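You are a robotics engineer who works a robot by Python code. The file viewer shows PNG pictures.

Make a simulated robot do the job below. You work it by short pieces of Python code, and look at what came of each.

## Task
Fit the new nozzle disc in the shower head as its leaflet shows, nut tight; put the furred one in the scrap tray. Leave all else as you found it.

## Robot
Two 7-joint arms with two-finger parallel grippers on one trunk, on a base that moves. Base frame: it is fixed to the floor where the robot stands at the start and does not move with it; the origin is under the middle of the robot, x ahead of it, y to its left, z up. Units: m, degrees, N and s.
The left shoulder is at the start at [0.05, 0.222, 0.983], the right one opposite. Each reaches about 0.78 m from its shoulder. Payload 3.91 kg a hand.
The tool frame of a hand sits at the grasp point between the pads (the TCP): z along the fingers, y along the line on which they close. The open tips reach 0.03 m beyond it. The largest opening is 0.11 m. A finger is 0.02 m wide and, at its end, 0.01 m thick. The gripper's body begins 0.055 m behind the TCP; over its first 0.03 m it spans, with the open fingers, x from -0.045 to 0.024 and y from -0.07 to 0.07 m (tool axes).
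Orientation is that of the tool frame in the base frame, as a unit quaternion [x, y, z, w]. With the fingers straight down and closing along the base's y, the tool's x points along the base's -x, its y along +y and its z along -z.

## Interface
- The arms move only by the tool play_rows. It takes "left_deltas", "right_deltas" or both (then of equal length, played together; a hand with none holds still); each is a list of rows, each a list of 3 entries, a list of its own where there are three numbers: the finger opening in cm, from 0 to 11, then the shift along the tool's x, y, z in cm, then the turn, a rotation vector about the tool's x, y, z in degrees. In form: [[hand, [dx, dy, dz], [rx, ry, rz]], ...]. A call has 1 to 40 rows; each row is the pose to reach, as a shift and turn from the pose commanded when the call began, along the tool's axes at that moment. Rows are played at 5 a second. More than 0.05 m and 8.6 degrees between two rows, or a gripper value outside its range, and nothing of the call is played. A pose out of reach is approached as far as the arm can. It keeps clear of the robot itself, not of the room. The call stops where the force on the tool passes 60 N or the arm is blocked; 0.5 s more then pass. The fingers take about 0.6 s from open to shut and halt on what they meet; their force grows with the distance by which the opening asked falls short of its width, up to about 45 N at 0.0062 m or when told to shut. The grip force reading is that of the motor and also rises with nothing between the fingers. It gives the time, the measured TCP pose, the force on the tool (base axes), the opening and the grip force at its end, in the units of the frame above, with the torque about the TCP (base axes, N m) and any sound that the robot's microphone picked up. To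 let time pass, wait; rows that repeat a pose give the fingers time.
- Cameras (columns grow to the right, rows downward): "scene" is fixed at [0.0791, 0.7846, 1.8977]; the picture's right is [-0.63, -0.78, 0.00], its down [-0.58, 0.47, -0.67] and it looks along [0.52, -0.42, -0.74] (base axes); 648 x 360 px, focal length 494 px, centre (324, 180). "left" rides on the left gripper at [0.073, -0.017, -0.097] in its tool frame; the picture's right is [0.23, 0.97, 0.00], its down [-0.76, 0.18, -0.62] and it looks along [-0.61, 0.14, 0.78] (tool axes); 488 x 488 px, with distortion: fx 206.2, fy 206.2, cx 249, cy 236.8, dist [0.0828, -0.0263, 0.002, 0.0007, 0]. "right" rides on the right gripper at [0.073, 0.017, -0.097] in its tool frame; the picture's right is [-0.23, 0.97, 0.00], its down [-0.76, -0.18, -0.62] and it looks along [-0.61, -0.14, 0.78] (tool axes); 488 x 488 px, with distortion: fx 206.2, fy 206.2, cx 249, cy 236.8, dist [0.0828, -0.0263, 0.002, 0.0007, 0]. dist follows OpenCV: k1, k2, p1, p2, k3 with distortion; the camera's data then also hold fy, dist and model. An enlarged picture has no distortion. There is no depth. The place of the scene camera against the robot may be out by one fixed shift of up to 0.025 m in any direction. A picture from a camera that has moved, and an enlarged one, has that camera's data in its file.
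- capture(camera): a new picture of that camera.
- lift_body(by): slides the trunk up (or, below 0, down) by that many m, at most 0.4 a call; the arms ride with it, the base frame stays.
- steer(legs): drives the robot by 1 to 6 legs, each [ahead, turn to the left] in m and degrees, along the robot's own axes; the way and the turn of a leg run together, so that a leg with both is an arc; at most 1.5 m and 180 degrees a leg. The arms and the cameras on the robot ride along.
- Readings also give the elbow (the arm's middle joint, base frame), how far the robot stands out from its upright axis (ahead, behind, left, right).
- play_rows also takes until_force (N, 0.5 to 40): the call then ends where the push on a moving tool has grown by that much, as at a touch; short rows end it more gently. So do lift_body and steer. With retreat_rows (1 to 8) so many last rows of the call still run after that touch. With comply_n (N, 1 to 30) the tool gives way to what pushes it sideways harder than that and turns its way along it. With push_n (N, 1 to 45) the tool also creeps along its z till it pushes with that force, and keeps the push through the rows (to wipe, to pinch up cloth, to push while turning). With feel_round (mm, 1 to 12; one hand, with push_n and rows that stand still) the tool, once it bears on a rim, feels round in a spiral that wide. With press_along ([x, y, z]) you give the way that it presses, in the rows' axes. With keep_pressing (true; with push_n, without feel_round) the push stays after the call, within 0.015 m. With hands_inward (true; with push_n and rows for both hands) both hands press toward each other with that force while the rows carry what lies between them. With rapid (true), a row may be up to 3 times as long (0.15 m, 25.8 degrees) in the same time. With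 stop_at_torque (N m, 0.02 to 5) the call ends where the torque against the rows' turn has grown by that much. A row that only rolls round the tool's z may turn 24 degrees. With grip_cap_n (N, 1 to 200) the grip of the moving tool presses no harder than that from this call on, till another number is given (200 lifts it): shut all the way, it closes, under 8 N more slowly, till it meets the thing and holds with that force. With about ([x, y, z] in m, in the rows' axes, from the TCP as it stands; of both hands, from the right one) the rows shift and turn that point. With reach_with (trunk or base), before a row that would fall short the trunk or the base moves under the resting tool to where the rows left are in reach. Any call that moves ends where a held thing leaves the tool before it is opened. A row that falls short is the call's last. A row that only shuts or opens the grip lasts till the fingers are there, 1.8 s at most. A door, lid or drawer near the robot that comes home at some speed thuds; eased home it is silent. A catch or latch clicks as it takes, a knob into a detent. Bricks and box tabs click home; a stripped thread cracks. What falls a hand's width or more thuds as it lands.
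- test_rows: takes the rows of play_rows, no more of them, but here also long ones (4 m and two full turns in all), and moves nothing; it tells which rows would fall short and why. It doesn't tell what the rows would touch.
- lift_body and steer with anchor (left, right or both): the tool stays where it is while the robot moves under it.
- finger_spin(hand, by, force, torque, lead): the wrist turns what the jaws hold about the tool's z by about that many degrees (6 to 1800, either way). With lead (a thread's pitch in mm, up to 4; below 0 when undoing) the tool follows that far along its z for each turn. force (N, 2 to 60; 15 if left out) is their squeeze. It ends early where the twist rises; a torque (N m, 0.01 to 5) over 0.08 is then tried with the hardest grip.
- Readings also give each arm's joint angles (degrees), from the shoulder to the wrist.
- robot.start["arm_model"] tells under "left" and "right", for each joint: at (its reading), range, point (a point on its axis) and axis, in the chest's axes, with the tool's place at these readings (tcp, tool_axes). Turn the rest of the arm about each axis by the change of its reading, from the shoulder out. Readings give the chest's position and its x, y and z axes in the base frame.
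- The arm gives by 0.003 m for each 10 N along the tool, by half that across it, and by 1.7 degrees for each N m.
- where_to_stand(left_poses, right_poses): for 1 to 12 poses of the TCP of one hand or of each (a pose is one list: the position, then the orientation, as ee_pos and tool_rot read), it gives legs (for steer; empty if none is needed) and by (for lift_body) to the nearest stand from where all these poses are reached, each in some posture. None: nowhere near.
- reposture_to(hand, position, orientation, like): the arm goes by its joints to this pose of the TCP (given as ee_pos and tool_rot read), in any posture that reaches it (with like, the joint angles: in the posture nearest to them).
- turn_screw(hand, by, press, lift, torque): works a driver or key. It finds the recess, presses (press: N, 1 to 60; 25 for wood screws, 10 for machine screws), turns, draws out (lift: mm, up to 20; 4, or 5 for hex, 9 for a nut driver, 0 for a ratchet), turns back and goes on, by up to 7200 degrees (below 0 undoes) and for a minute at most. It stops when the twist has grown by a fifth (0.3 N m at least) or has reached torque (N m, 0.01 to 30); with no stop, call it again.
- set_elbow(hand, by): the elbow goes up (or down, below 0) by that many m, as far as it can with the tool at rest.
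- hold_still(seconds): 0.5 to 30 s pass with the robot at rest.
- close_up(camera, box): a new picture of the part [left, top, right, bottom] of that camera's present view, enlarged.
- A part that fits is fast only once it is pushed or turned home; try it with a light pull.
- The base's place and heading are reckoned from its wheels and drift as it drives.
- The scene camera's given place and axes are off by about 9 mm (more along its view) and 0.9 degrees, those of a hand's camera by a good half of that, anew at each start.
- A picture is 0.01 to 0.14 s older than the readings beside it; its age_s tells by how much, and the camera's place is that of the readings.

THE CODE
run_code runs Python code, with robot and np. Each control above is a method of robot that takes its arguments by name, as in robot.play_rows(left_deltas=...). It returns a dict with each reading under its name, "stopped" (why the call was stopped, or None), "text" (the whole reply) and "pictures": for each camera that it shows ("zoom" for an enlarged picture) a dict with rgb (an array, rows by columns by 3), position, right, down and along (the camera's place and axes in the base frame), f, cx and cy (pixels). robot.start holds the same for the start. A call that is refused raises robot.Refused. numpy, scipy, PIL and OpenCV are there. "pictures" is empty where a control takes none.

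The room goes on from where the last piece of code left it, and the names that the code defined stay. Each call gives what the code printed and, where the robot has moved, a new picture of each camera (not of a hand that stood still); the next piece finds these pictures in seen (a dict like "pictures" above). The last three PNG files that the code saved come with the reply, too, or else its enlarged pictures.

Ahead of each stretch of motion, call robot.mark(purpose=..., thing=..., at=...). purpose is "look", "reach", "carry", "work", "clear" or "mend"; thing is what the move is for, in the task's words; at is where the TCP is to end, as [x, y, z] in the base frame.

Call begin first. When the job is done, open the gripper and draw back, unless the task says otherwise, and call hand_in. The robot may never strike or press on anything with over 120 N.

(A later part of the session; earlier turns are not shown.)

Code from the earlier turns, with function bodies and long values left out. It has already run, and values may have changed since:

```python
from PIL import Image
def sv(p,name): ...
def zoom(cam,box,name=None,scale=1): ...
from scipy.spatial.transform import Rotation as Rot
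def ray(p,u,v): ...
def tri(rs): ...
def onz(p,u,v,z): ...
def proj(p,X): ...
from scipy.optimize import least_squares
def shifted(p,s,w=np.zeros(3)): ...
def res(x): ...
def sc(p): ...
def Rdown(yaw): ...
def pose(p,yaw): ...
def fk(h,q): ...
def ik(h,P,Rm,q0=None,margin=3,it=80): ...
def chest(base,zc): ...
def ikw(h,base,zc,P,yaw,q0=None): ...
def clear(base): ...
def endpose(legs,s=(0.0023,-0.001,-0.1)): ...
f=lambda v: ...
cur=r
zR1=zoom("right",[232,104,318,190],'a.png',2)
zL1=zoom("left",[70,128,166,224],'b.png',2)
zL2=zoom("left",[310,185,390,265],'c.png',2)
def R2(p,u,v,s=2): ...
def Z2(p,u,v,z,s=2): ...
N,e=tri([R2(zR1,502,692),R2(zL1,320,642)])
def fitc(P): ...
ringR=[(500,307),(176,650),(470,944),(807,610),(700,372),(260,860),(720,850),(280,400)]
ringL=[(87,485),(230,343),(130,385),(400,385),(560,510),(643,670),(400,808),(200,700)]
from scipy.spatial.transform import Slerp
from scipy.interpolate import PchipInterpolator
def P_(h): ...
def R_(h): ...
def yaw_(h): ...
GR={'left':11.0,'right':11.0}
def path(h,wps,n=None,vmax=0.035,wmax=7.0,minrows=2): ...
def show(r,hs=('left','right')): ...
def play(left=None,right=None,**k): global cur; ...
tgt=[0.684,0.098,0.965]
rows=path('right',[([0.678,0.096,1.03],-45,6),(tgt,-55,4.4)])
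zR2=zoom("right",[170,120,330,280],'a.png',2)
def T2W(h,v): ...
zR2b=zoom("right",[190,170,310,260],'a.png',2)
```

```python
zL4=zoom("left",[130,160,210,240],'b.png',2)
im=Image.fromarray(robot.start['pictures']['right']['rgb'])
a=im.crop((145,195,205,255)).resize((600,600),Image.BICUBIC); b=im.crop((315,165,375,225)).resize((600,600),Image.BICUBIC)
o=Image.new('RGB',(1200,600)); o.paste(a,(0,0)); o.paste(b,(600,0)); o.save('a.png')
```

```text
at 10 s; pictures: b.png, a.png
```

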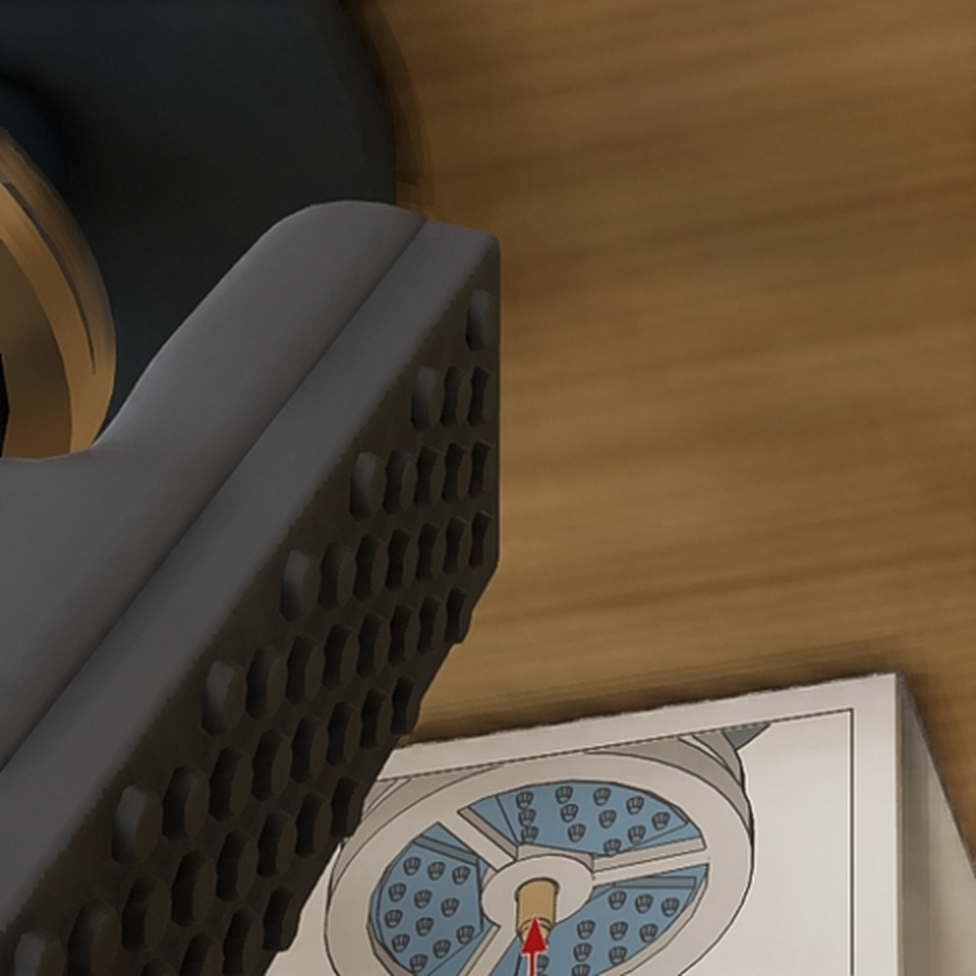

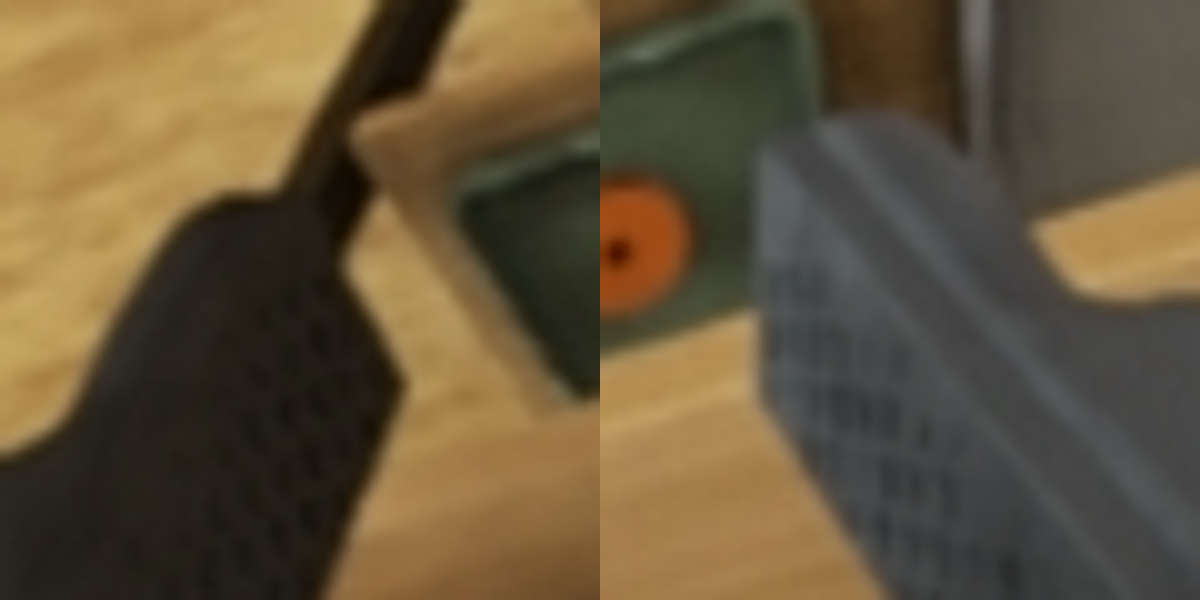

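```python
def camR(p):
    M=np.array([p['right'],p['down'],p['along']]).T
    U,_,Vt=np.linalg.svd(M); return U@Vt
MOUNT={}
for h in ('left','right'):
    p=robot.start['pictures'][h]; Rt=Rot.from_quat(robot.start[h+'_tool_rot']).as_matrix()
    MOUNT[h]=(Rt.T@(np.array(p['position'])-np.array(robot.start[h+'_ee_pos'])),Rt.T@camR(p)); print(h,MOUNT[h])
def corr(p,x):
    q=dict(p); Rc=camR(p); q['position']=np.array(p['position'])+Rc@x[:3]
    Rn=Rc@Rot.from_rotvec(x[3:6]).as_matrix(); q['right'],q['down'],q['along']=Rn.T; return q
def intool(h,p):
    q=dict(p); q['position']=MOUNT[h][0]; q['right'],q['down'],q['along']=MOUNT[h][1].T; return q
def px(u,v,s=2): return ((u+0.5)/s-0.5,(v+0.5)/s-0.5)
Rp=robot.start['pictures']['right']
# finger corners: hand, picture, opening, sy, sx, pixel, sigma(m)
FO=[('right',zR2b,0.044,-1,1,px(224,399),2e-4),('right',zR2b,0.044,-1,-1,px(288,572),2e-4),('right',zR2b,0.044,1,1,px(738,287),2e-4),
    ('right',Rp,0.11,-1,-1,(145+40.8-.5,195+38.5-.5),4e-4),('right',Rp,0.11,1,1,(315+16.0-.5,165+15.0-.5),4e-4),('right',Rp,0.11,1,-1,(315+15.8-.5,165+39.8-.5),4e-4),
    ('left',zL4,0.1105,-1,1,px(499,236),2e-4),('left',zL4,0.1105,-1,-1,px(499,566),2e-4),('left',zL2,0.1105,1,1,px(381,365),2e-4),('left',zL2,0.1105,1,-1,px(218,634),2e-4)]
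PO={'nut':[('right',zR1,px(502,692)),('right',zR2,px(480,436)),('left',zL1,px(320,642))],
    'c1':[('right',zR1,px(462,402)),('right',zR2,px(297,224)),('left',zL1,px(354,412))],
    'c2':[('right',zR1,px(613,422)),('right',zR2,px(425,137)),('left',zL1,px(484,484))],
    'c3':[('right',zR1,px(253,664)),('right',zR2,px(323,517)),('left',zL1,px(165,526))],
    'c4':[('right',zR1,px(701,724)),('right',zR2,px(708,306))],
    'n1':[('right',zR1,px(426,436)),('right',zR2,px(290,272)),('left',zL1,px(319,428))],
    'n2':[('right',zR1,px(693,686)),('right',zR2,px(674,281)),('left',zL1,px(550,690))],
    'n3':[('right',zR1,px(557,836)),('right',zR2,px(659,470))],
    'n4':[('right',zR1,px(344,808)),('right',zR2,px(477,564))]}
def bundle(verbose=True):
    names=list(PO); pics=[]
    for n in names:
        for h,p,uv in PO[n]:
            if not any(np.allclose(p['position'],a,atol=2e-4) for a in pics): pics.append(np.array(p['position']))
    idx=lambda p:[i for i,a in enumerate(pics) if np.allclose(p['position'],a,atol=2e-4)][0]
    X0=np.array([tri([ray(p,*uv) for h,p,uv in PO[n]])[0] for n in names])
    npc=len(pics)
    def res(x):
        C={'right':x[:6],'left':x[6:12]}; hw,dz,dy=x[12:15]; E=x[15:15+6*npc].reshape(-1,6); X=x[15+6*npc:].reshape(-1,3); r=[]
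        for h,p,w,sy,sx,uv,sg in FO:
            o,d=ray(corr(intool(h,p),C[h]),*uv); r+=list(np.cross(np.array([sx*hw,sy*(w/2+dy),0.03+dz])-o,d)/sg)
        for i,n in enumerate(names):
            for h,p,uv in PO[n]:
                o,d=ray(corr(p,C[h]+E[idx(p)]),*uv); r+=list(np.cross(X[i]-o,d)/2.5e-4)
        for h in C: r+=list(C[h][:3]/0.003)+list(C[h][3:]/0.006)
        r+=[(hw-0.009)/0.002,dz/0.0007,dy/0.0005]+list((E/np.array([4e-4]*3+[0.0015]*3)).ravel())
        return r
    s=least_squares(res,np.r_[np.zeros(12),0.009,0,0,np.zeros(6*npc),X0.ravel()],x_scale=1e-3)
    x=s.x; X=dict(zip(names,x[15+6*npc:].reshape(-1,3)))
    cov=np.linalg.inv(s.jac.T@s.jac); sd=np.sqrt(np.diag(cov))
    if verbose:
        print('cost',s.cost,'R',x[:6],'L',x[6:12],'fing',x[12:15]); print('sd',sd[:15])
        for i,n in enumerate(names): print(n,X[n],sd[15+6*npc+3*i:][:3])
    return {'right':x[:6],'left':x[6:12]},X
CAL,XP=bundle()
print('nut in tool',R_('right').inv().apply(XP['nut']-P_('right')))
```

```text
left (array([ 0.0736, -0.016 , -0.0969]), array([[ 0.2244, -0.7626, -0.6067],
       [ 0.9745,  0.1757,  0.1397],
       [ 0.0001, -0.6226,  0.7825]]))
right (array([ 0.0737,  0.0156, -0.0965]), array([[-0.2253, -0.7621, -0.607 ],
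       [ 0.9743, -0.1762, -0.1403],
       [-0.0001, -0.623 ,  0.7822]]))
cost 18.841664330775693 R [-0.0006  0.0003 -0.0045 -0.0006  0.0012  0.003 ] L [-0.0072 -0.0036  0.0061 -0.0079  0.0072 -0.0045] fing [ 0.0097 -0.0002  0.0005]
sd [0.0006 0.0007 0.0011 0.0034 0.0037 0.0026 0.0004 0.0006 0.0008 0.0033 0.0026 0.0016 0.0001 0.0007 0.0002]
nut [0.6847 0.0991 0.9089] [0.0006 0.0008 0.0017]
c1 [0.6534 0.1098 0.8892] [0.0006 0.0008 0.0017]
c2 [0.6658 0.1268 0.8904] [0.0006 0.0007 0.0017]
c3 [0.6704 0.0685 0.8903] [0.0006 0.0009 0.0017]
c4 [0.7099 0.1213 0.8917] [0.0009 0.0008 0.0023]
n1 [0.6546 0.1039 0.8911] [0.0006 0.0008 0.0017]
n2 [0.7041 0.1225 0.8915] [0.0007 0.0008 0.0018]
n3 [0.7151 0.096  0.8915] [0.0008 0.0009 0.002 ]
n4 [0.6957 0.0701 0.8912] [0.0007 0.0009 0.0018]
nut in tool [-0.0006  0.0007  0.055 ]
at 10 s; pictures: none, as the robot has not moved
```

```python
AX=XP['nut'][:2].copy()
tgt=[AX[0],AX[1],0.930]
robot.mark(purpose="reach",thing="nut of the shower head",at=tgt)
r=play(right=path('right',[(tgt,-55,3.7)],n=4),until_force=8)
zR3=zoom("right",[190,170,310,260],'b.png',2)
```

```text
t 12.2 stopped: None
right [0.6843 0.0966 0.9309] yaw -54.8 z [-0.001 -0.006 -1.   ] F [-0.8, -0.7, -0.6] M [-0.04, 0.0, -0.02] w 0.0368 gf 0.1 q [102.9, 4.0, -100.6, 77.3, -75.2, 83.8, -70.4]
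  | right joints allow a turn about the tool's z of: [270.0, -100.0]
at 12 s; pictures: scene, right, b.png
```

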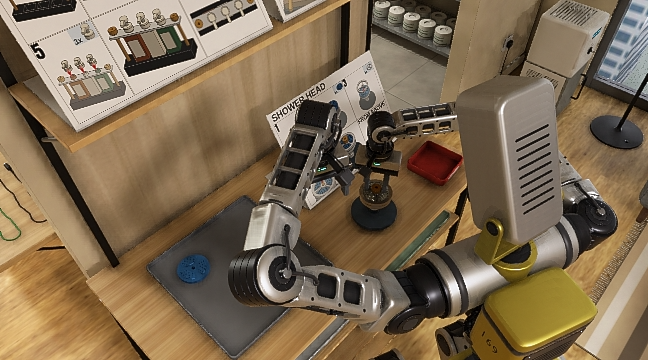

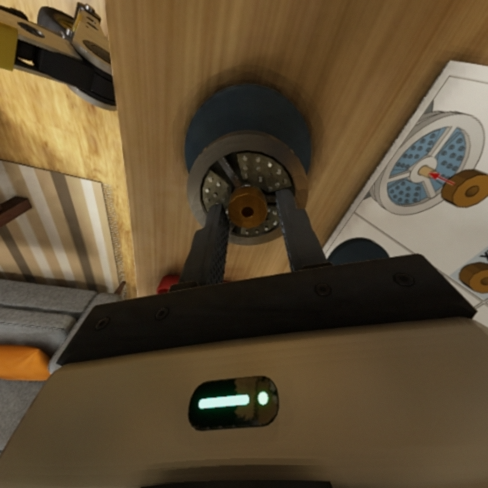

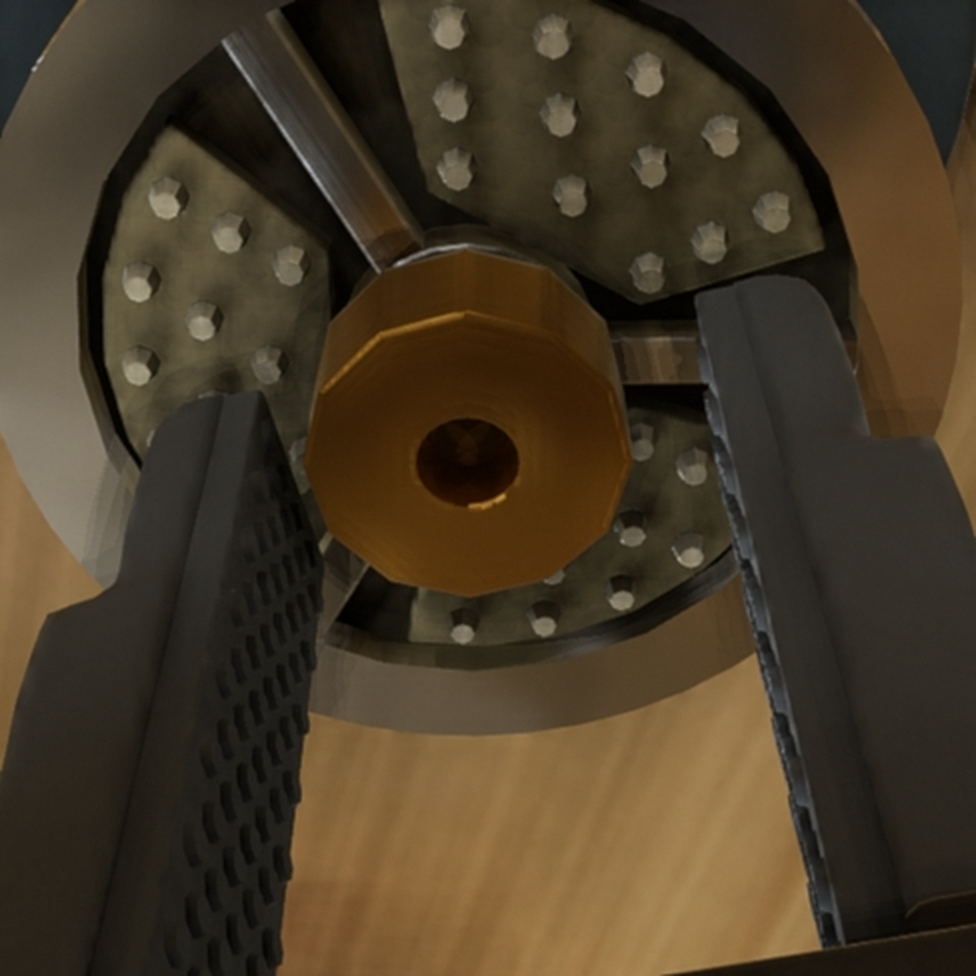

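```python
PO['nut'].append(('right',zR3,px(467,462)))
PO['c1'].append(('right',zR3,px(172,122))); PO['c4'].append(('right',zR3,px(826,248)))
PO['n1'].append(('right',zR3,px(164,202))); PO['n2'].append(('right',zR3,px(773,212)))
PO['n4'].append(('right',zR3,px(463,631)))
FO+=[('right',zR3,0.0368,-1,1,px(262,391),2e-4),('right',zR3,0.0368,-1,-1,px(324,560),3e-4),('right',zR3,0.0368,1,1,px(695,294),2e-4)]
CAL,XP=bundle()
def TC(h,p): return corr(intool(h,p),CAL[h])
def WC(h,p): return corr(p,CAL[h])
nutc=[(467,311),(388,327),(327,382),(306,461),(329,536),(390,584),(470,598),(550,583),(609,533),(631,459),(607,381),(548,327)]
for zt in (0.020,0.021,0.022,0.023):
    print(zt,fitc([Z2(TC('right',zR3),*p,zt) for p in nutc]))
print(fitc([Z2(WC('right',zR1),*p,XP['nut'][2]) for p in [(403,700),(428,630),(470,597),(520,590),(568,606),(600,650),(600,705),(578,755),(535,785),(480,790),(432,770)]]))
print('bottom corner',Z2(TC('right',zR3),467,311,0.0215),[ (zz,Z2(TC('right',zR3),467,250,zz)) for zz in (0.032,0.034,0.036)])
```

```text
cost 26.297747430994534 R [-0.0007  0.001  -0.0047  0.003   0.0017  0.0041] L [-0.0074 -0.0034  0.006  -0.0061  0.0087 -0.004 ] fing [ 0.0096 -0.0001  0.0006]
sd [0.0005 0.0006 0.001  0.0031 0.0034 0.0024 0.0004 0.0006 0.0007 0.0031 0.0024 0.0015 0.0001 0.0007 0.0002]
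nut [0.6842 0.0997 0.9086] [0.0005 0.0007 0.0015]
c1 [0.6528 0.1106 0.8891] [0.0004 0.0007 0.0014]
c2 [0.6652 0.1275 0.8903] [0.0005 0.0006 0.0015]
c3 [0.6699 0.0692 0.89  ] [0.0005 0.0008 0.0015]
c4 [0.7095 0.122  0.8912] [0.0007 0.0007 0.0019]
n1 [0.6541 0.1046 0.8911] [0.0004 0.0007 0.0014]
n2 [0.7036 0.1232 0.8912] [0.0006 0.0007 0.0016]
n3 [0.7146 0.0967 0.8913] [0.0007 0.0008 0.0018]
n4 [0.6951 0.0708 0.8913] [0.0005 0.0008 0.0015]
0.02 (array([ 0.0039, -0.0019]), np.float64(0.013854599955386786), np.float64(0.00020752217125442622))
0.021 (array([ 0.0033, -0.0021]), np.float64(0.01396936640124697), np.float64(0.0002092412091269562))
0.022 (array([ 0.0027, -0.0022]), np.float64(0.014084132847107156), np.float64(0.00021096024699948431))
0.023 (array([ 0.0021, -0.0023]), np.float64(0.014198899292967334), np.float64(0.00021267928487201472))
(array([0.6844, 0.0998]), np.float64(0.01396523881763727), np.float64(0.00017193873306244593))
bottom corner [0.0168 0.0011 0.0215] [(0.032, array([0.0171, 0.0011, 0.032 ])), (0.034, array([0.0162, 0.0009, 0.034 ])), (0.036, array([0.0153, 0.0007, 0.036 ]))]
at 12 s; pictures: none, as the robot has not moved
```

```python
def mount(h,p,r):
    Rt=Rot.from_quat(r[h+'_tool_rot']).as_matrix()
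    return Rt.T@(np.array(p['position'])-np.array(r[h+'_ee_pos'])),Rot.from_matrix(MOUNT[h][1].T@Rt.T@camR(p)).as_rotvec(degrees=True)
print(mount('right',zR3,cur),mount('right',cur['pictures']['right'],cur) if 'right' in cur['pictures'] else None, mount('right',seen['right'],cur))
print(zR3['position'],seen['right']['position'],cur['right_ee_pos'],cur['right_tool_rot'])
def toolfromcam(h,p):
    Rt=camR(p)@MOUNT[h][1].T; return np.array(p['position'])-Rt@MOUNT[h][0],Rt
for p in (zR1,zR2,zR3):
    t,Rt=toolfromcam('right',p); print(t,Rt[:,2],Rt.T@(XP['nut']-t))
c=robot.capture(camera='right'); print(c['text']); print(c.keys())
print(Z2(TC('right',zR2),480,436,0.055))
```

```text
(array([ 0.0739,  0.0199, -0.0959]), array([ 0.1209, -0.0952,  0.1724])) None (array([ 0.0739,  0.0199, -0.0959]), array([ 0.1209, -0.0952,  0.1724]))
[0.658  0.169  1.0264] [0.658  0.169  1.0264] [0.6843, 0.0966, 0.9309] [0.46, 0.888, -0.003, 0.001]
[0.631  0.0823 1.131 ] [ 0.0008  0.0004 -1.    ] [-0.0459  0.0317  0.2224]
[0.6875 0.0997 0.9651] [-0.0084  0.0005 -1.    ] [ 0.0016 -0.0023  0.0565]
[0.6874 0.0993 0.9302] [-0.0012 -0.0041 -1.    ] [ 0.0023 -0.0023  0.0216]
taken
dict_keys(['stopped', 'text', 'taken', 'pictures'])
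[ 0.0012 -0.0017  0.055 ]
at 12 s; pictures: none, as the robot has not moved
```

```python
for h,s in (('left',-1),('right',1)):
    a=np.arctan2(0.017,0.073); pos=np.array([0.073,s*0.017,-0.097])
    rad=np.array([np.cos(a),s*np.sin(a),0]); al=-0.6226*rad+np.array([0,0,0.7825]); al/=np.linalg.norm(al)
    rt=np.array([-s*np.sin(a),np.cos(a),0]); dn=np.cross(al,rt)
    MOUNT[h]=(pos,np.array([rt,dn,al]).T)
    print(h,toolfromcam(h,robot.start['pictures'][h]))
def TP(h):
    p=robot.capture(camera=h)['pictures'][h]; t,Rt=toolfromcam(h,p); return t,Rot.from_matrix(Rt)
def P_(h): return TP(h)[0]
def R_(h): return TP(h)[1]
CAL,XP=bundle()
for p in (zR1,zR2,zR3):
    t,Rt=toolfromcam('right',p); print(t,Rt[:,2],Rt.T@(XP['nut']-t))
print(P_('right'),P_('right'),P_('left'),R_('left').as_matrix()[:,2])
for zt in (0.021,0.022):
    print(zt,fitc([Z2(TC('right',zR3),*p,zt) for p in nutc]))
```

```text
left (array([0.299 , 0.2703, 1.0532]), array([[-1.    ,  0.0004, -0.    ],
       [ 0.0004,  1.    , -0.0001],
       [ 0.    , -0.0001, -1.    ]]))
right (array([0.403 , 0.0085, 1.0302]), array([[-1.    ,  0.0004,  0.0005],
       [ 0.0004,  1.    ,  0.002 ],
       [-0.0005,  0.002 , -1.    ]]))
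cost 23.663133744060524 R [-0.0022  0.0007 -0.0046  0.0051  0.0031  0.0038] L [-0.0061 -0.0035  0.0058 -0.0043  0.006  -0.0024] fing [ 0.0096 -0.0001  0.0006]
sd [0.0005 0.0006 0.001  0.0031 0.0034 0.0024 0.0004 0.0006 0.0007 0.0031 0.0024 0.0015 0.0001 0.0007 0.0002]
nut [0.6829 0.0994 0.9079] [0.0005 0.0007 0.0015]
c1 [0.6515 0.1103 0.8884] [0.0004 0.0007 0.0014]
c2 [0.6639 0.1272 0.8895] [0.0005 0.0006 0.0015]
c3 [0.6685 0.0689 0.8894] [0.0005 0.0008 0.0015]
c4 [0.7082 0.1218 0.8904] [0.0007 0.0007 0.0019]
n1 [0.6527 0.1043 0.8903] [0.0004 0.0007 0.0014]
n2 [0.7023 0.123  0.8905] [0.0006 0.0007 0.0016]
n3 [0.7134 0.0964 0.8905] [0.0007 0.0008 0.0018]
n4 [0.6938 0.0705 0.8906] [0.0005 0.0008 0.0015]
[0.63   0.0813 1.1305] [ 0.0013  0.0002 -1.    ] [-0.0454  0.0323  0.2226]
[0.6861 0.0996 0.9646] [-0.0081  0.0001 -1.    ] [ 0.0014 -0.0023  0.0567]
[0.686  0.0991 0.9297] [-0.001  -0.0045 -1.    ] [ 0.0021 -0.0022  0.0218]
[0.686  0.0991 0.9297] [0.686  0.0991 0.9297] [0.6029 0.36   1.1529] [-0.0005 -0.0002 -1.    ]
0.021 (array([ 0.0032, -0.0021]), np.float64(0.013972745582963592), np.float64(0.0002040629708414362))
0.022 (array([ 0.0026, -0.0022]), np.float64(0.01408723616758089), np.float64(0.00020573503226212485))
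at 12 s; pictures: none, as the robot has not moved
```

```python
t,Rt=TP('right'); tgt=t+Rt.apply([0.0026,-0.0022,0]); tgt[2]=0.9295
robot.mark(purpose="reach",thing="nut of the shower head",at=list(map(float,tgt)))
r=play(right=path('right',[(tgt,-55,3.6)],n=2))
zR4=zoom("right",[190,170,310,260],'a.png',2); print(TP('right')[0],R_('right').as_matrix()[:,2])
robot.mark(purpose="work",thing="nut of the shower head",at=list(map(float,tgt)))
r=robot.finger_spin(hand='right',by=-30,force=25,torque=0.6,lead=-1.5); cur=r; show(r,['right'])
zR5=zoom("right",[190,170,310,260],'b.png',2); print(TP('right')[0],R_('right').as_matrix()[:,2])
zS4=zoom("scene",[345,160,410,225],'c.png',2)
```

```text
t 13.2 stopped: None
right [0.6814 0.1005 0.9305] yaw -55.2 z [ 0.003  0.001 -1.   ] F [-0.1, -0.2, -0.4] M [0.0, 0.02, -0.01] w 0.0364 gf 0.2 q [103.1, 4.3, -100.5, 78.4, -75.3, 83.5, -69.2]
  | right joints allow a turn about the tool's z of: [270.0, -100.0]
[0.6831 0.1008 0.9308] [ 0.0021 -0.     -1.    ]
t 17.9 stopped: None
right [0.681  0.1    0.9306] yaw -25.0 z [-0.    -0.002 -1.   ] F [0.6, 0.6, 0.1] M [0.0, -0.03, -0.02] w 0.0417 gf 0.0 q [100.4, 4.8, -96.0, 78.3, -78.8, 87.2, -98.8]
  | fingers rolled: -30.0
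  | strokes: 1
[0.6826 0.0985 0.9312] [ 0.001 -0.001 -1.   ]
at 18 s; pictures: scene, right, a.png, b.png, c.png
```

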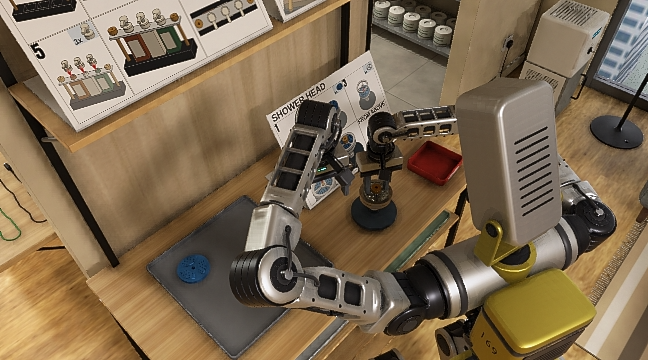

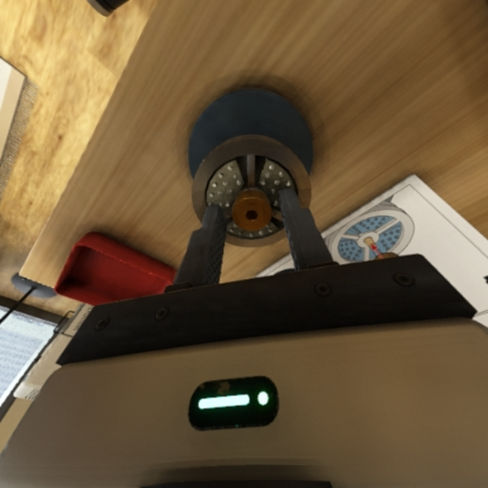

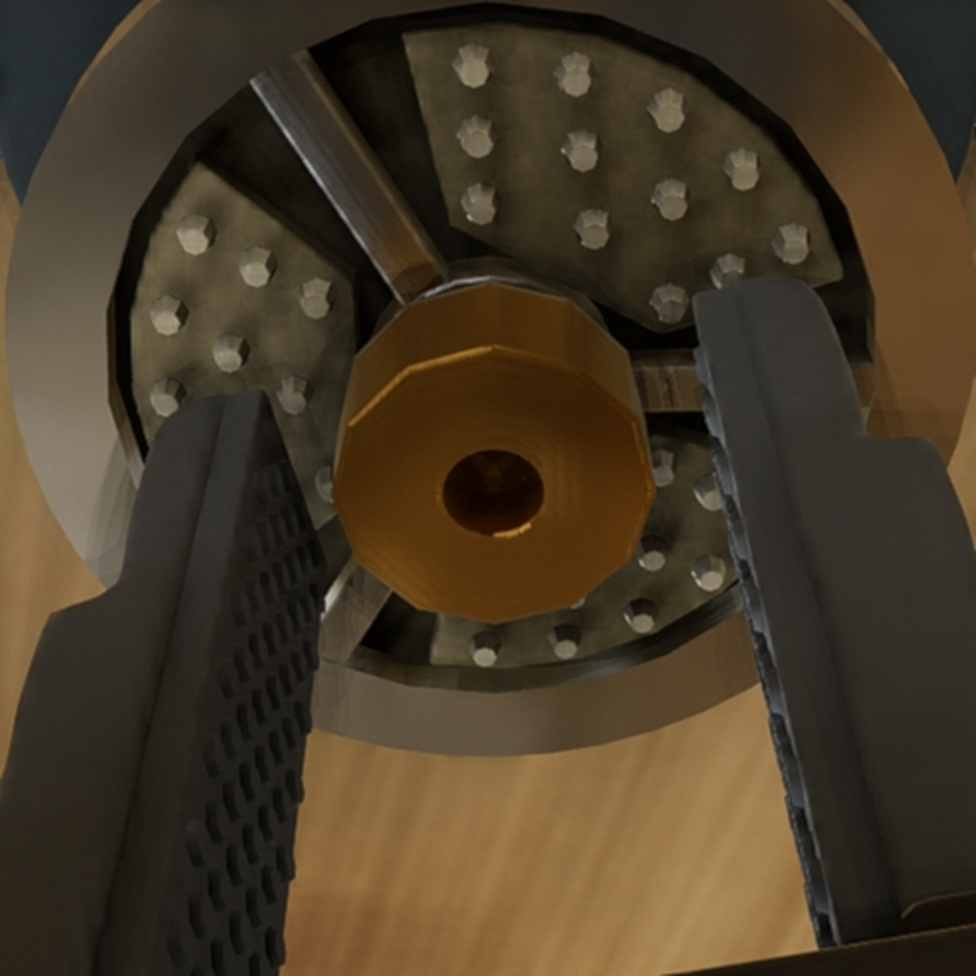

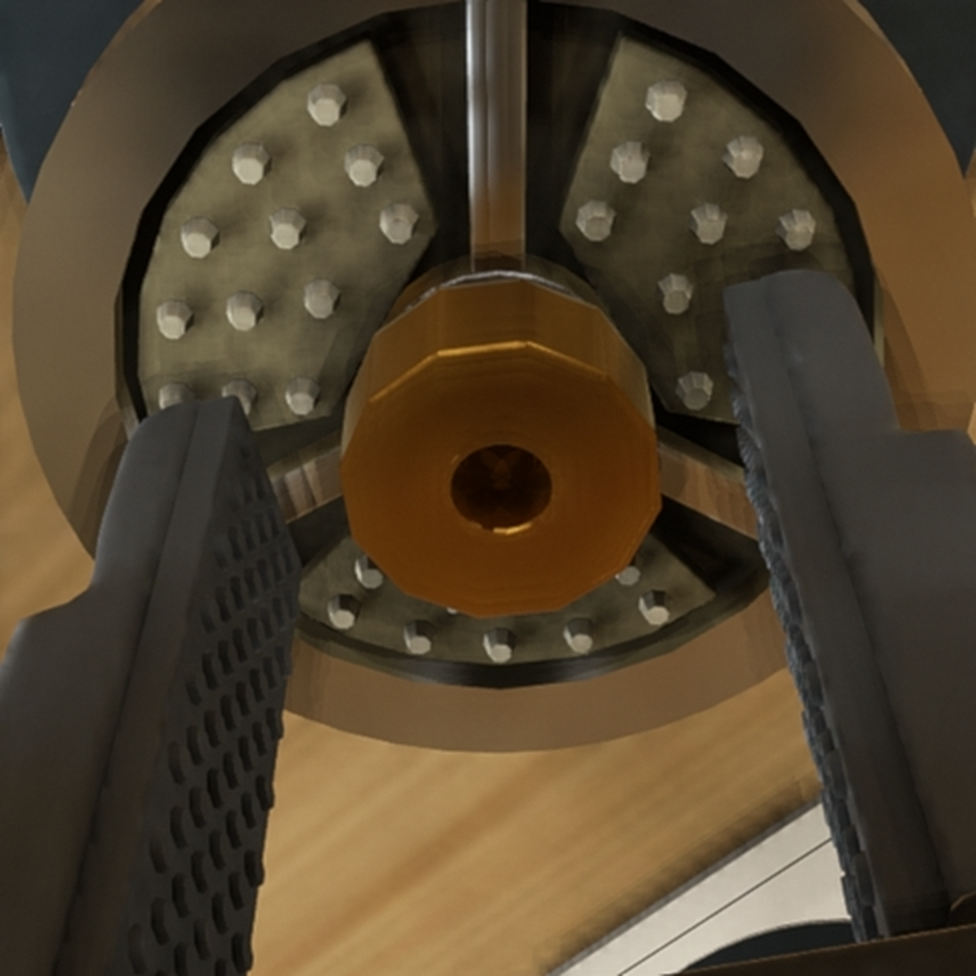

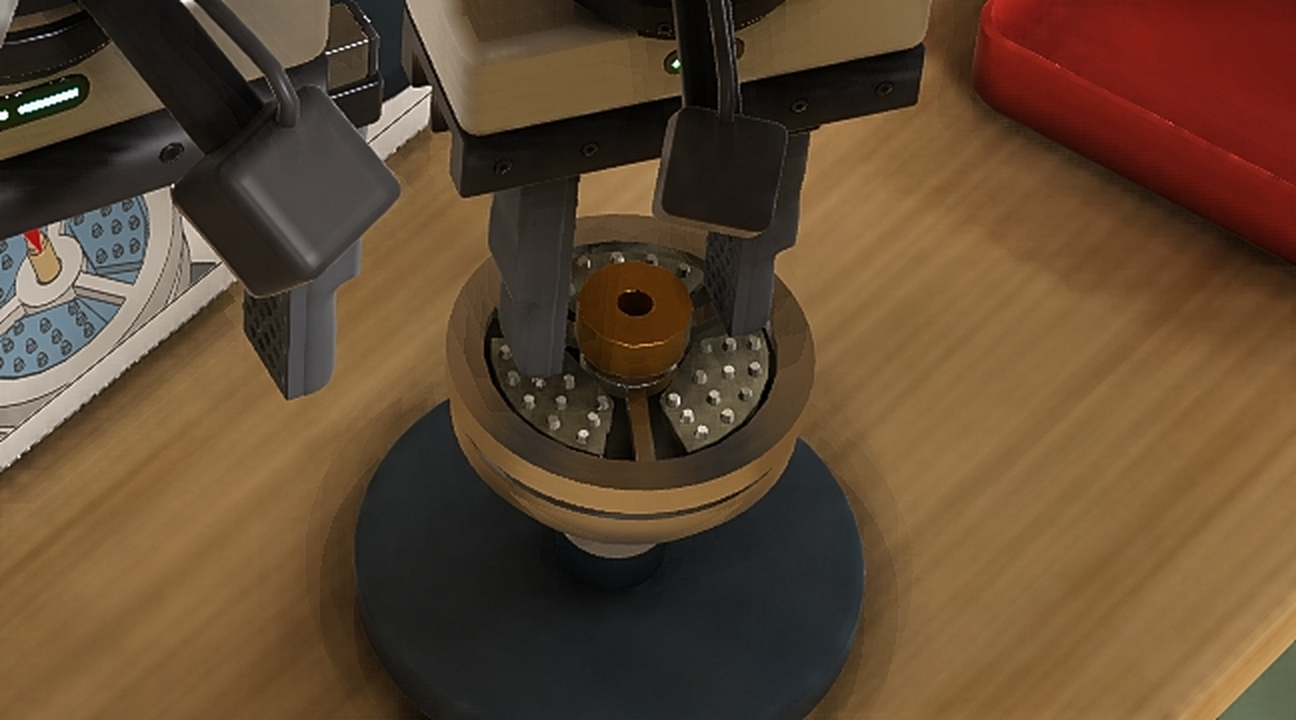

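```python
robot.mark(purpose="work",thing="nut of the shower head",at=[0.683,0.0995,0.934])
r=robot.finger_spin(hand='right',by=-720,force=20,torque=0.6,lead=-1.5); cur=r; show(r,['right'])
zR6=zoom("right",[190,170,310,260],'b.png',2); print(TP('right')[0],R_('right').as_matrix()[:,2])
zS5=zoom("scene",[345,160,410,225],'c.png',2)
```

```text
t 73.8 stopped: None
right [0.6806 0.0984 0.9332] yaw -24.7 z [ 0.002  0.008 -1.   ] F [-0.2, 0.5, 0.5] M [0.02, -0.01, 0.04] w 0.0395 gf 0.1 q [94.3, 5.4, -87.5, 78.9, -86.3, 93.2, -98.1]
  | fingers rolled: -720.0
  | strokes: 5
[0.6809 0.0988 0.9325] [ 0.0054  0.0087 -0.9999]
at 74 s; pictures: scene, b.png, c.png
```

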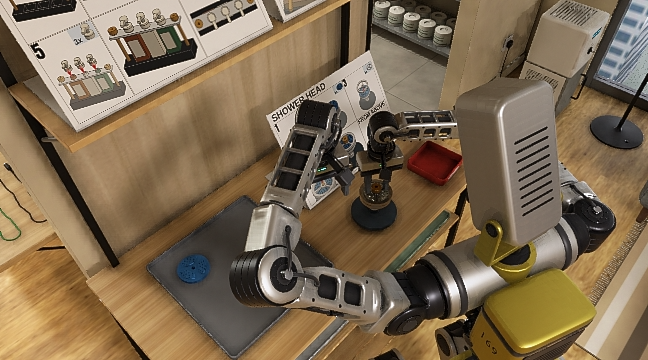

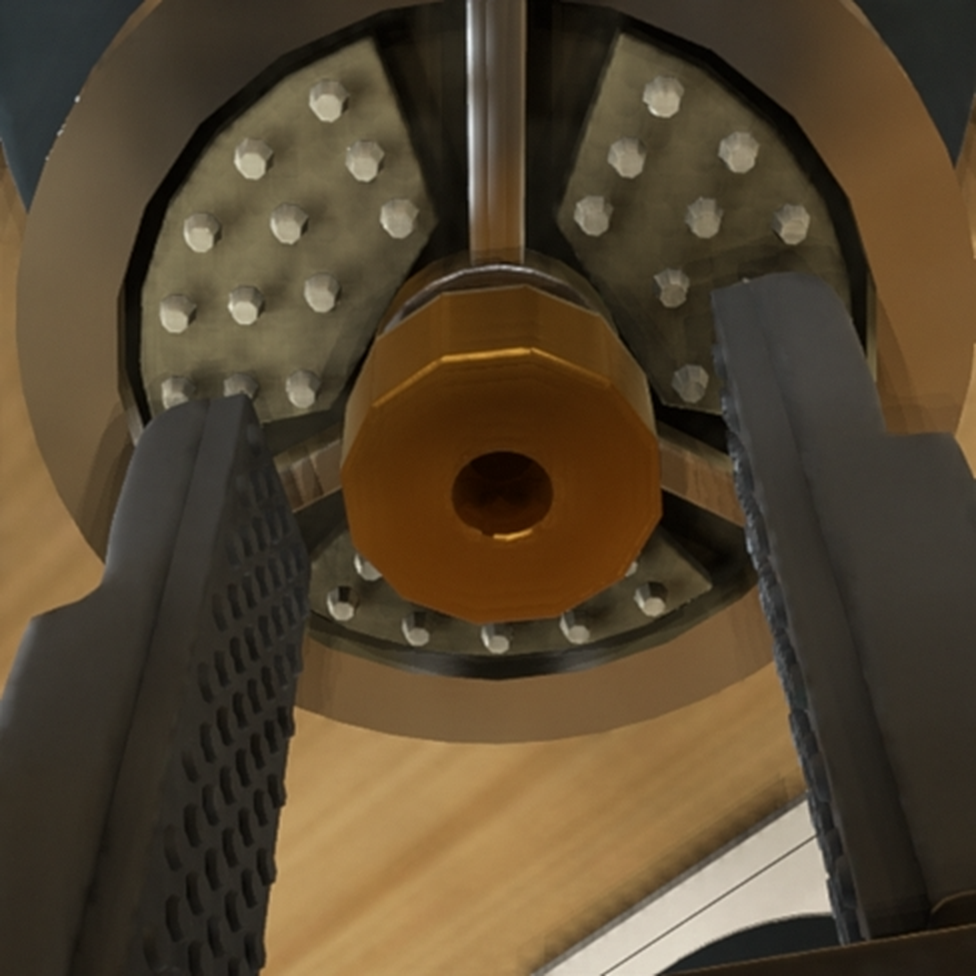

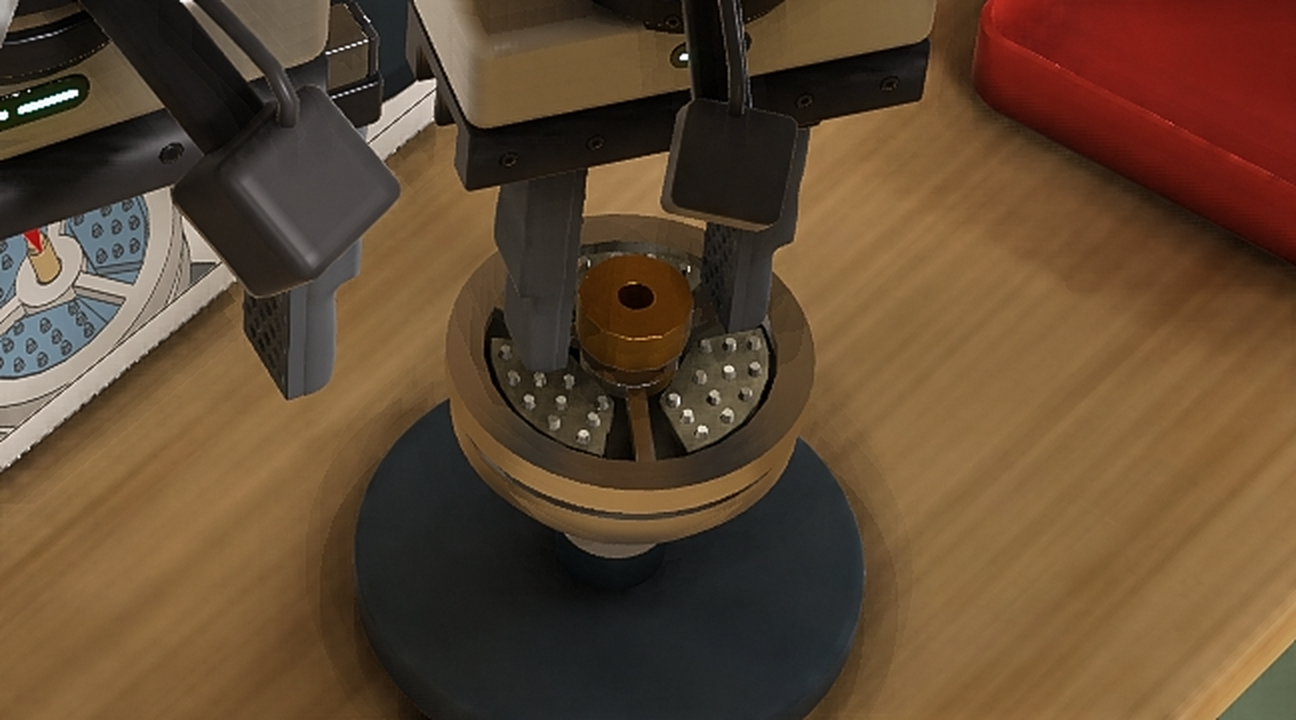

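```python
print((proj(sc(zS5),[[0.683,0.0995,0.908],[0.683,0.0995,0.910]])+0.5)*2)
robot.mark(purpose="work",thing="nut of the shower head",at=[0.683,0.0995,0.937])
r=robot.finger_spin(hand='right',by=-1440,force=20,torque=0.6,lead=-1.25); cur=r; show(r,['right'])
zR7=zoom("right",[190,170,310,260],'b.png',2); print(TP('right')[0],R_('right').as_matrix()[:,2])
zS6=zoom("scene",[345,160,410,225],'c.png',2)
```

```text
[[632.732  287.621 ]
 [633.3385 282.1267]]
t 128.0 stopped: it has come off its thread and is still held
right [0.6827 0.1002 0.9405] yaw 25.5 z [-0.01   0.008 -1.   ] F [-1.4, 0.1, -1.4] M [0.04, 0.0, -0.02] w 0.0254 gf 17.4 q [93.2, 4.7, -84.6, 77.5, -87.4, 96.2, -149.0]
  | fingers rolled: -770.0
  | strokes: 5
  | stopped: it has come off its thread and is still held
[0.6834 0.1    0.9397] [-0.01    0.0059 -0.9999]
at 128 s; pictures: scene, right, b.png, c.png
```

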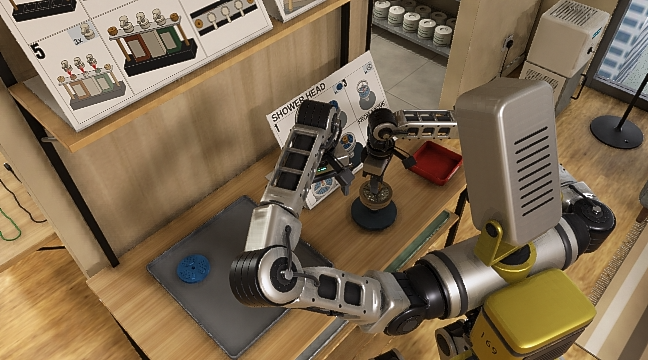

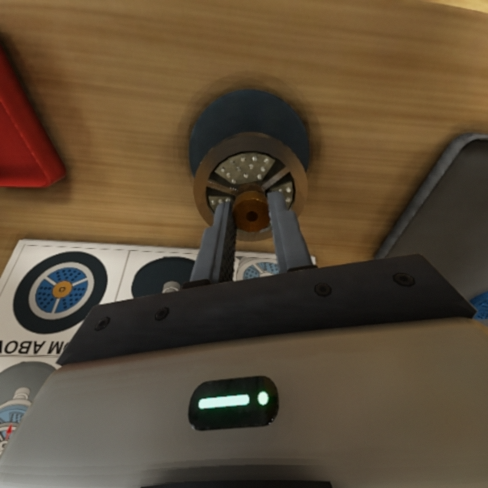

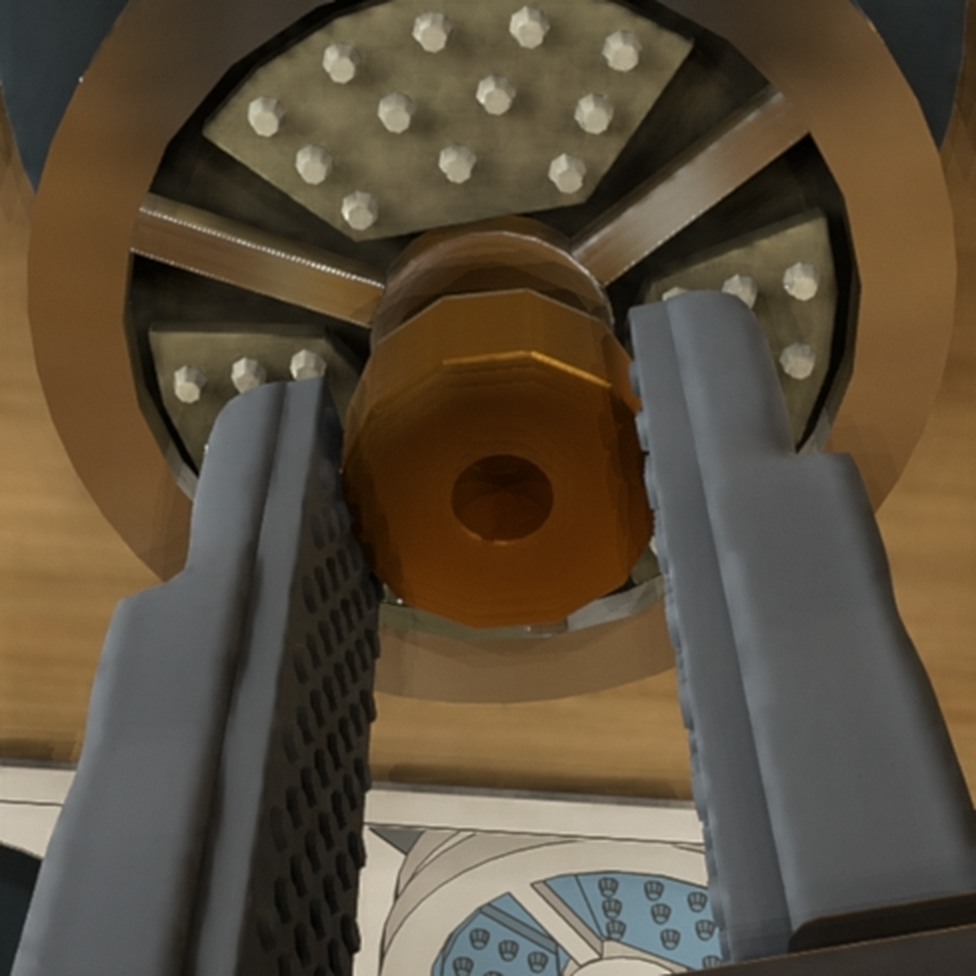

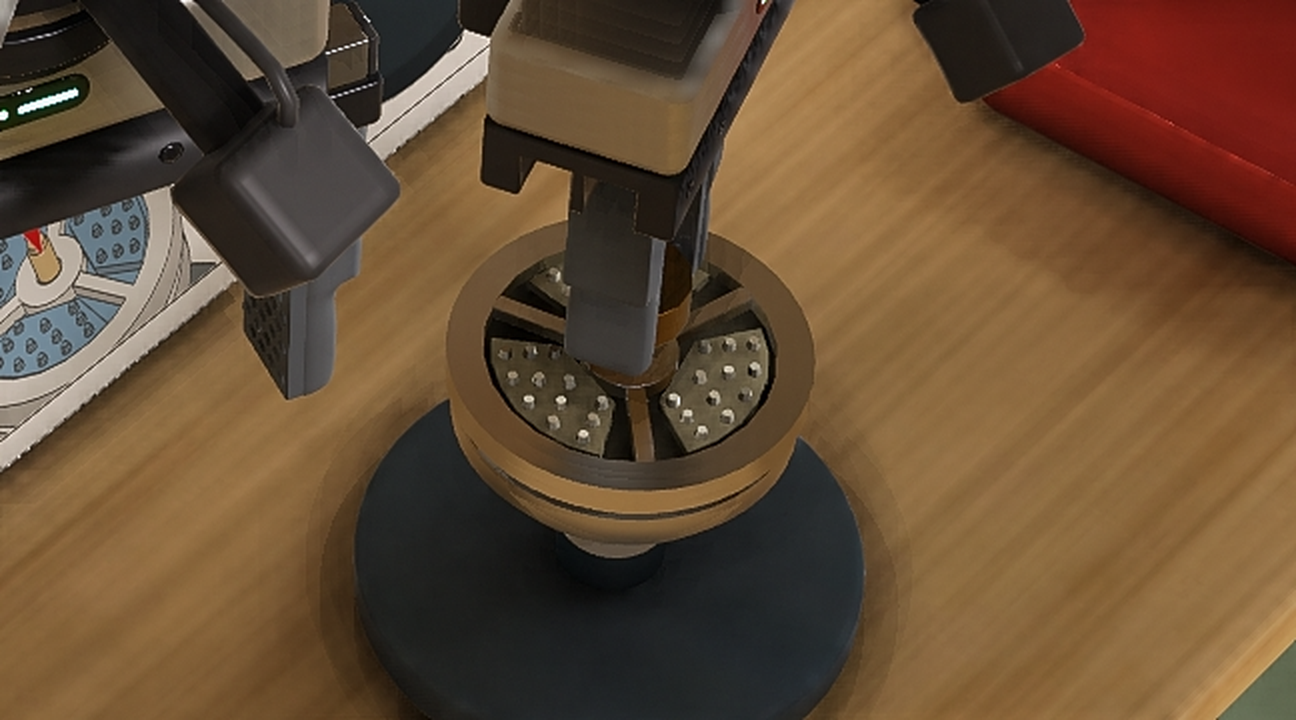

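```python
GR['right']=2.25
NUTSPOT=np.array([0.665,-0.04])
rows=path('right',[([0.6832,0.0998,0.968],24,2.25),([0.672,0.02,0.965],5,2.25),([0.665,-0.038,0.91],-10,2.25),([0.665,-0.04,0.848],-10,2.25)],vmax=0.028)
print(len(rows),robot.test_rows(right_deltas=rows)['text'])
robot.mark(purpose="carry",thing="nut of the shower head",at=[0.665,-0.04,0.829])
r=play(right=rows)
print(TP('right')[0])
r=play(right=path('right',[([0.665,-0.04,0.821],-10,2.25)],n=9),until_force=3)
print(TP('right')[0])
zR8=zoom("right",[190,170,310,260],'b.png',2)
zS7=zoom("scene",[345,160,410,225],'c.png',2)
zL5=zoom("left",[70,128,166,224],'a.png',2)
```

```text
12 every row is in reach
t 130.9 stopped: None
right [ 0.6615 -0.0408  0.8467] yaw -9.9 z [ 0.  0. -1.] F [1.0, -0.6, -0.4] M [0.03, 0.0, -0.02] w 0.0254 gf 17.4 q [83.6, 28.2, -89.2, 91.0, -95.7, 87.8, -123.6]
  | right joints allow a turn about the tool's z of: [300.0, -40.0]
[ 0.6635 -0.0401  0.8469]
t 132.6 stopped: stopped in row 6 (right hand): the force on the tool changed by as much as was asked; the commanded pose now lies on the row's line, as far along as the tool got
right [ 0.6633 -0.0413  0.8375] yaw -9.9 z [ 0.     0.002 -1.   ] F [-0.7, 0.3, 0.7] M [0.0, 0.02, 0.01] w 0.0254 gf 16.9 q [82.6, 28.0, -89.7, 90.4, -96.5, 86.8, -124.0]
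  | right joints allow a turn about the tool's z of: [300.0, -40.0]
  | stopped in row 6 (right hand): the force on the tool changed by as much as was asked; the commanded pose now lies on the row's line, as far along as the tool got
[ 0.6634 -0.0414  0.8354]
at 133 s; pictures: scene, right, b.png, c.png, a.png
```

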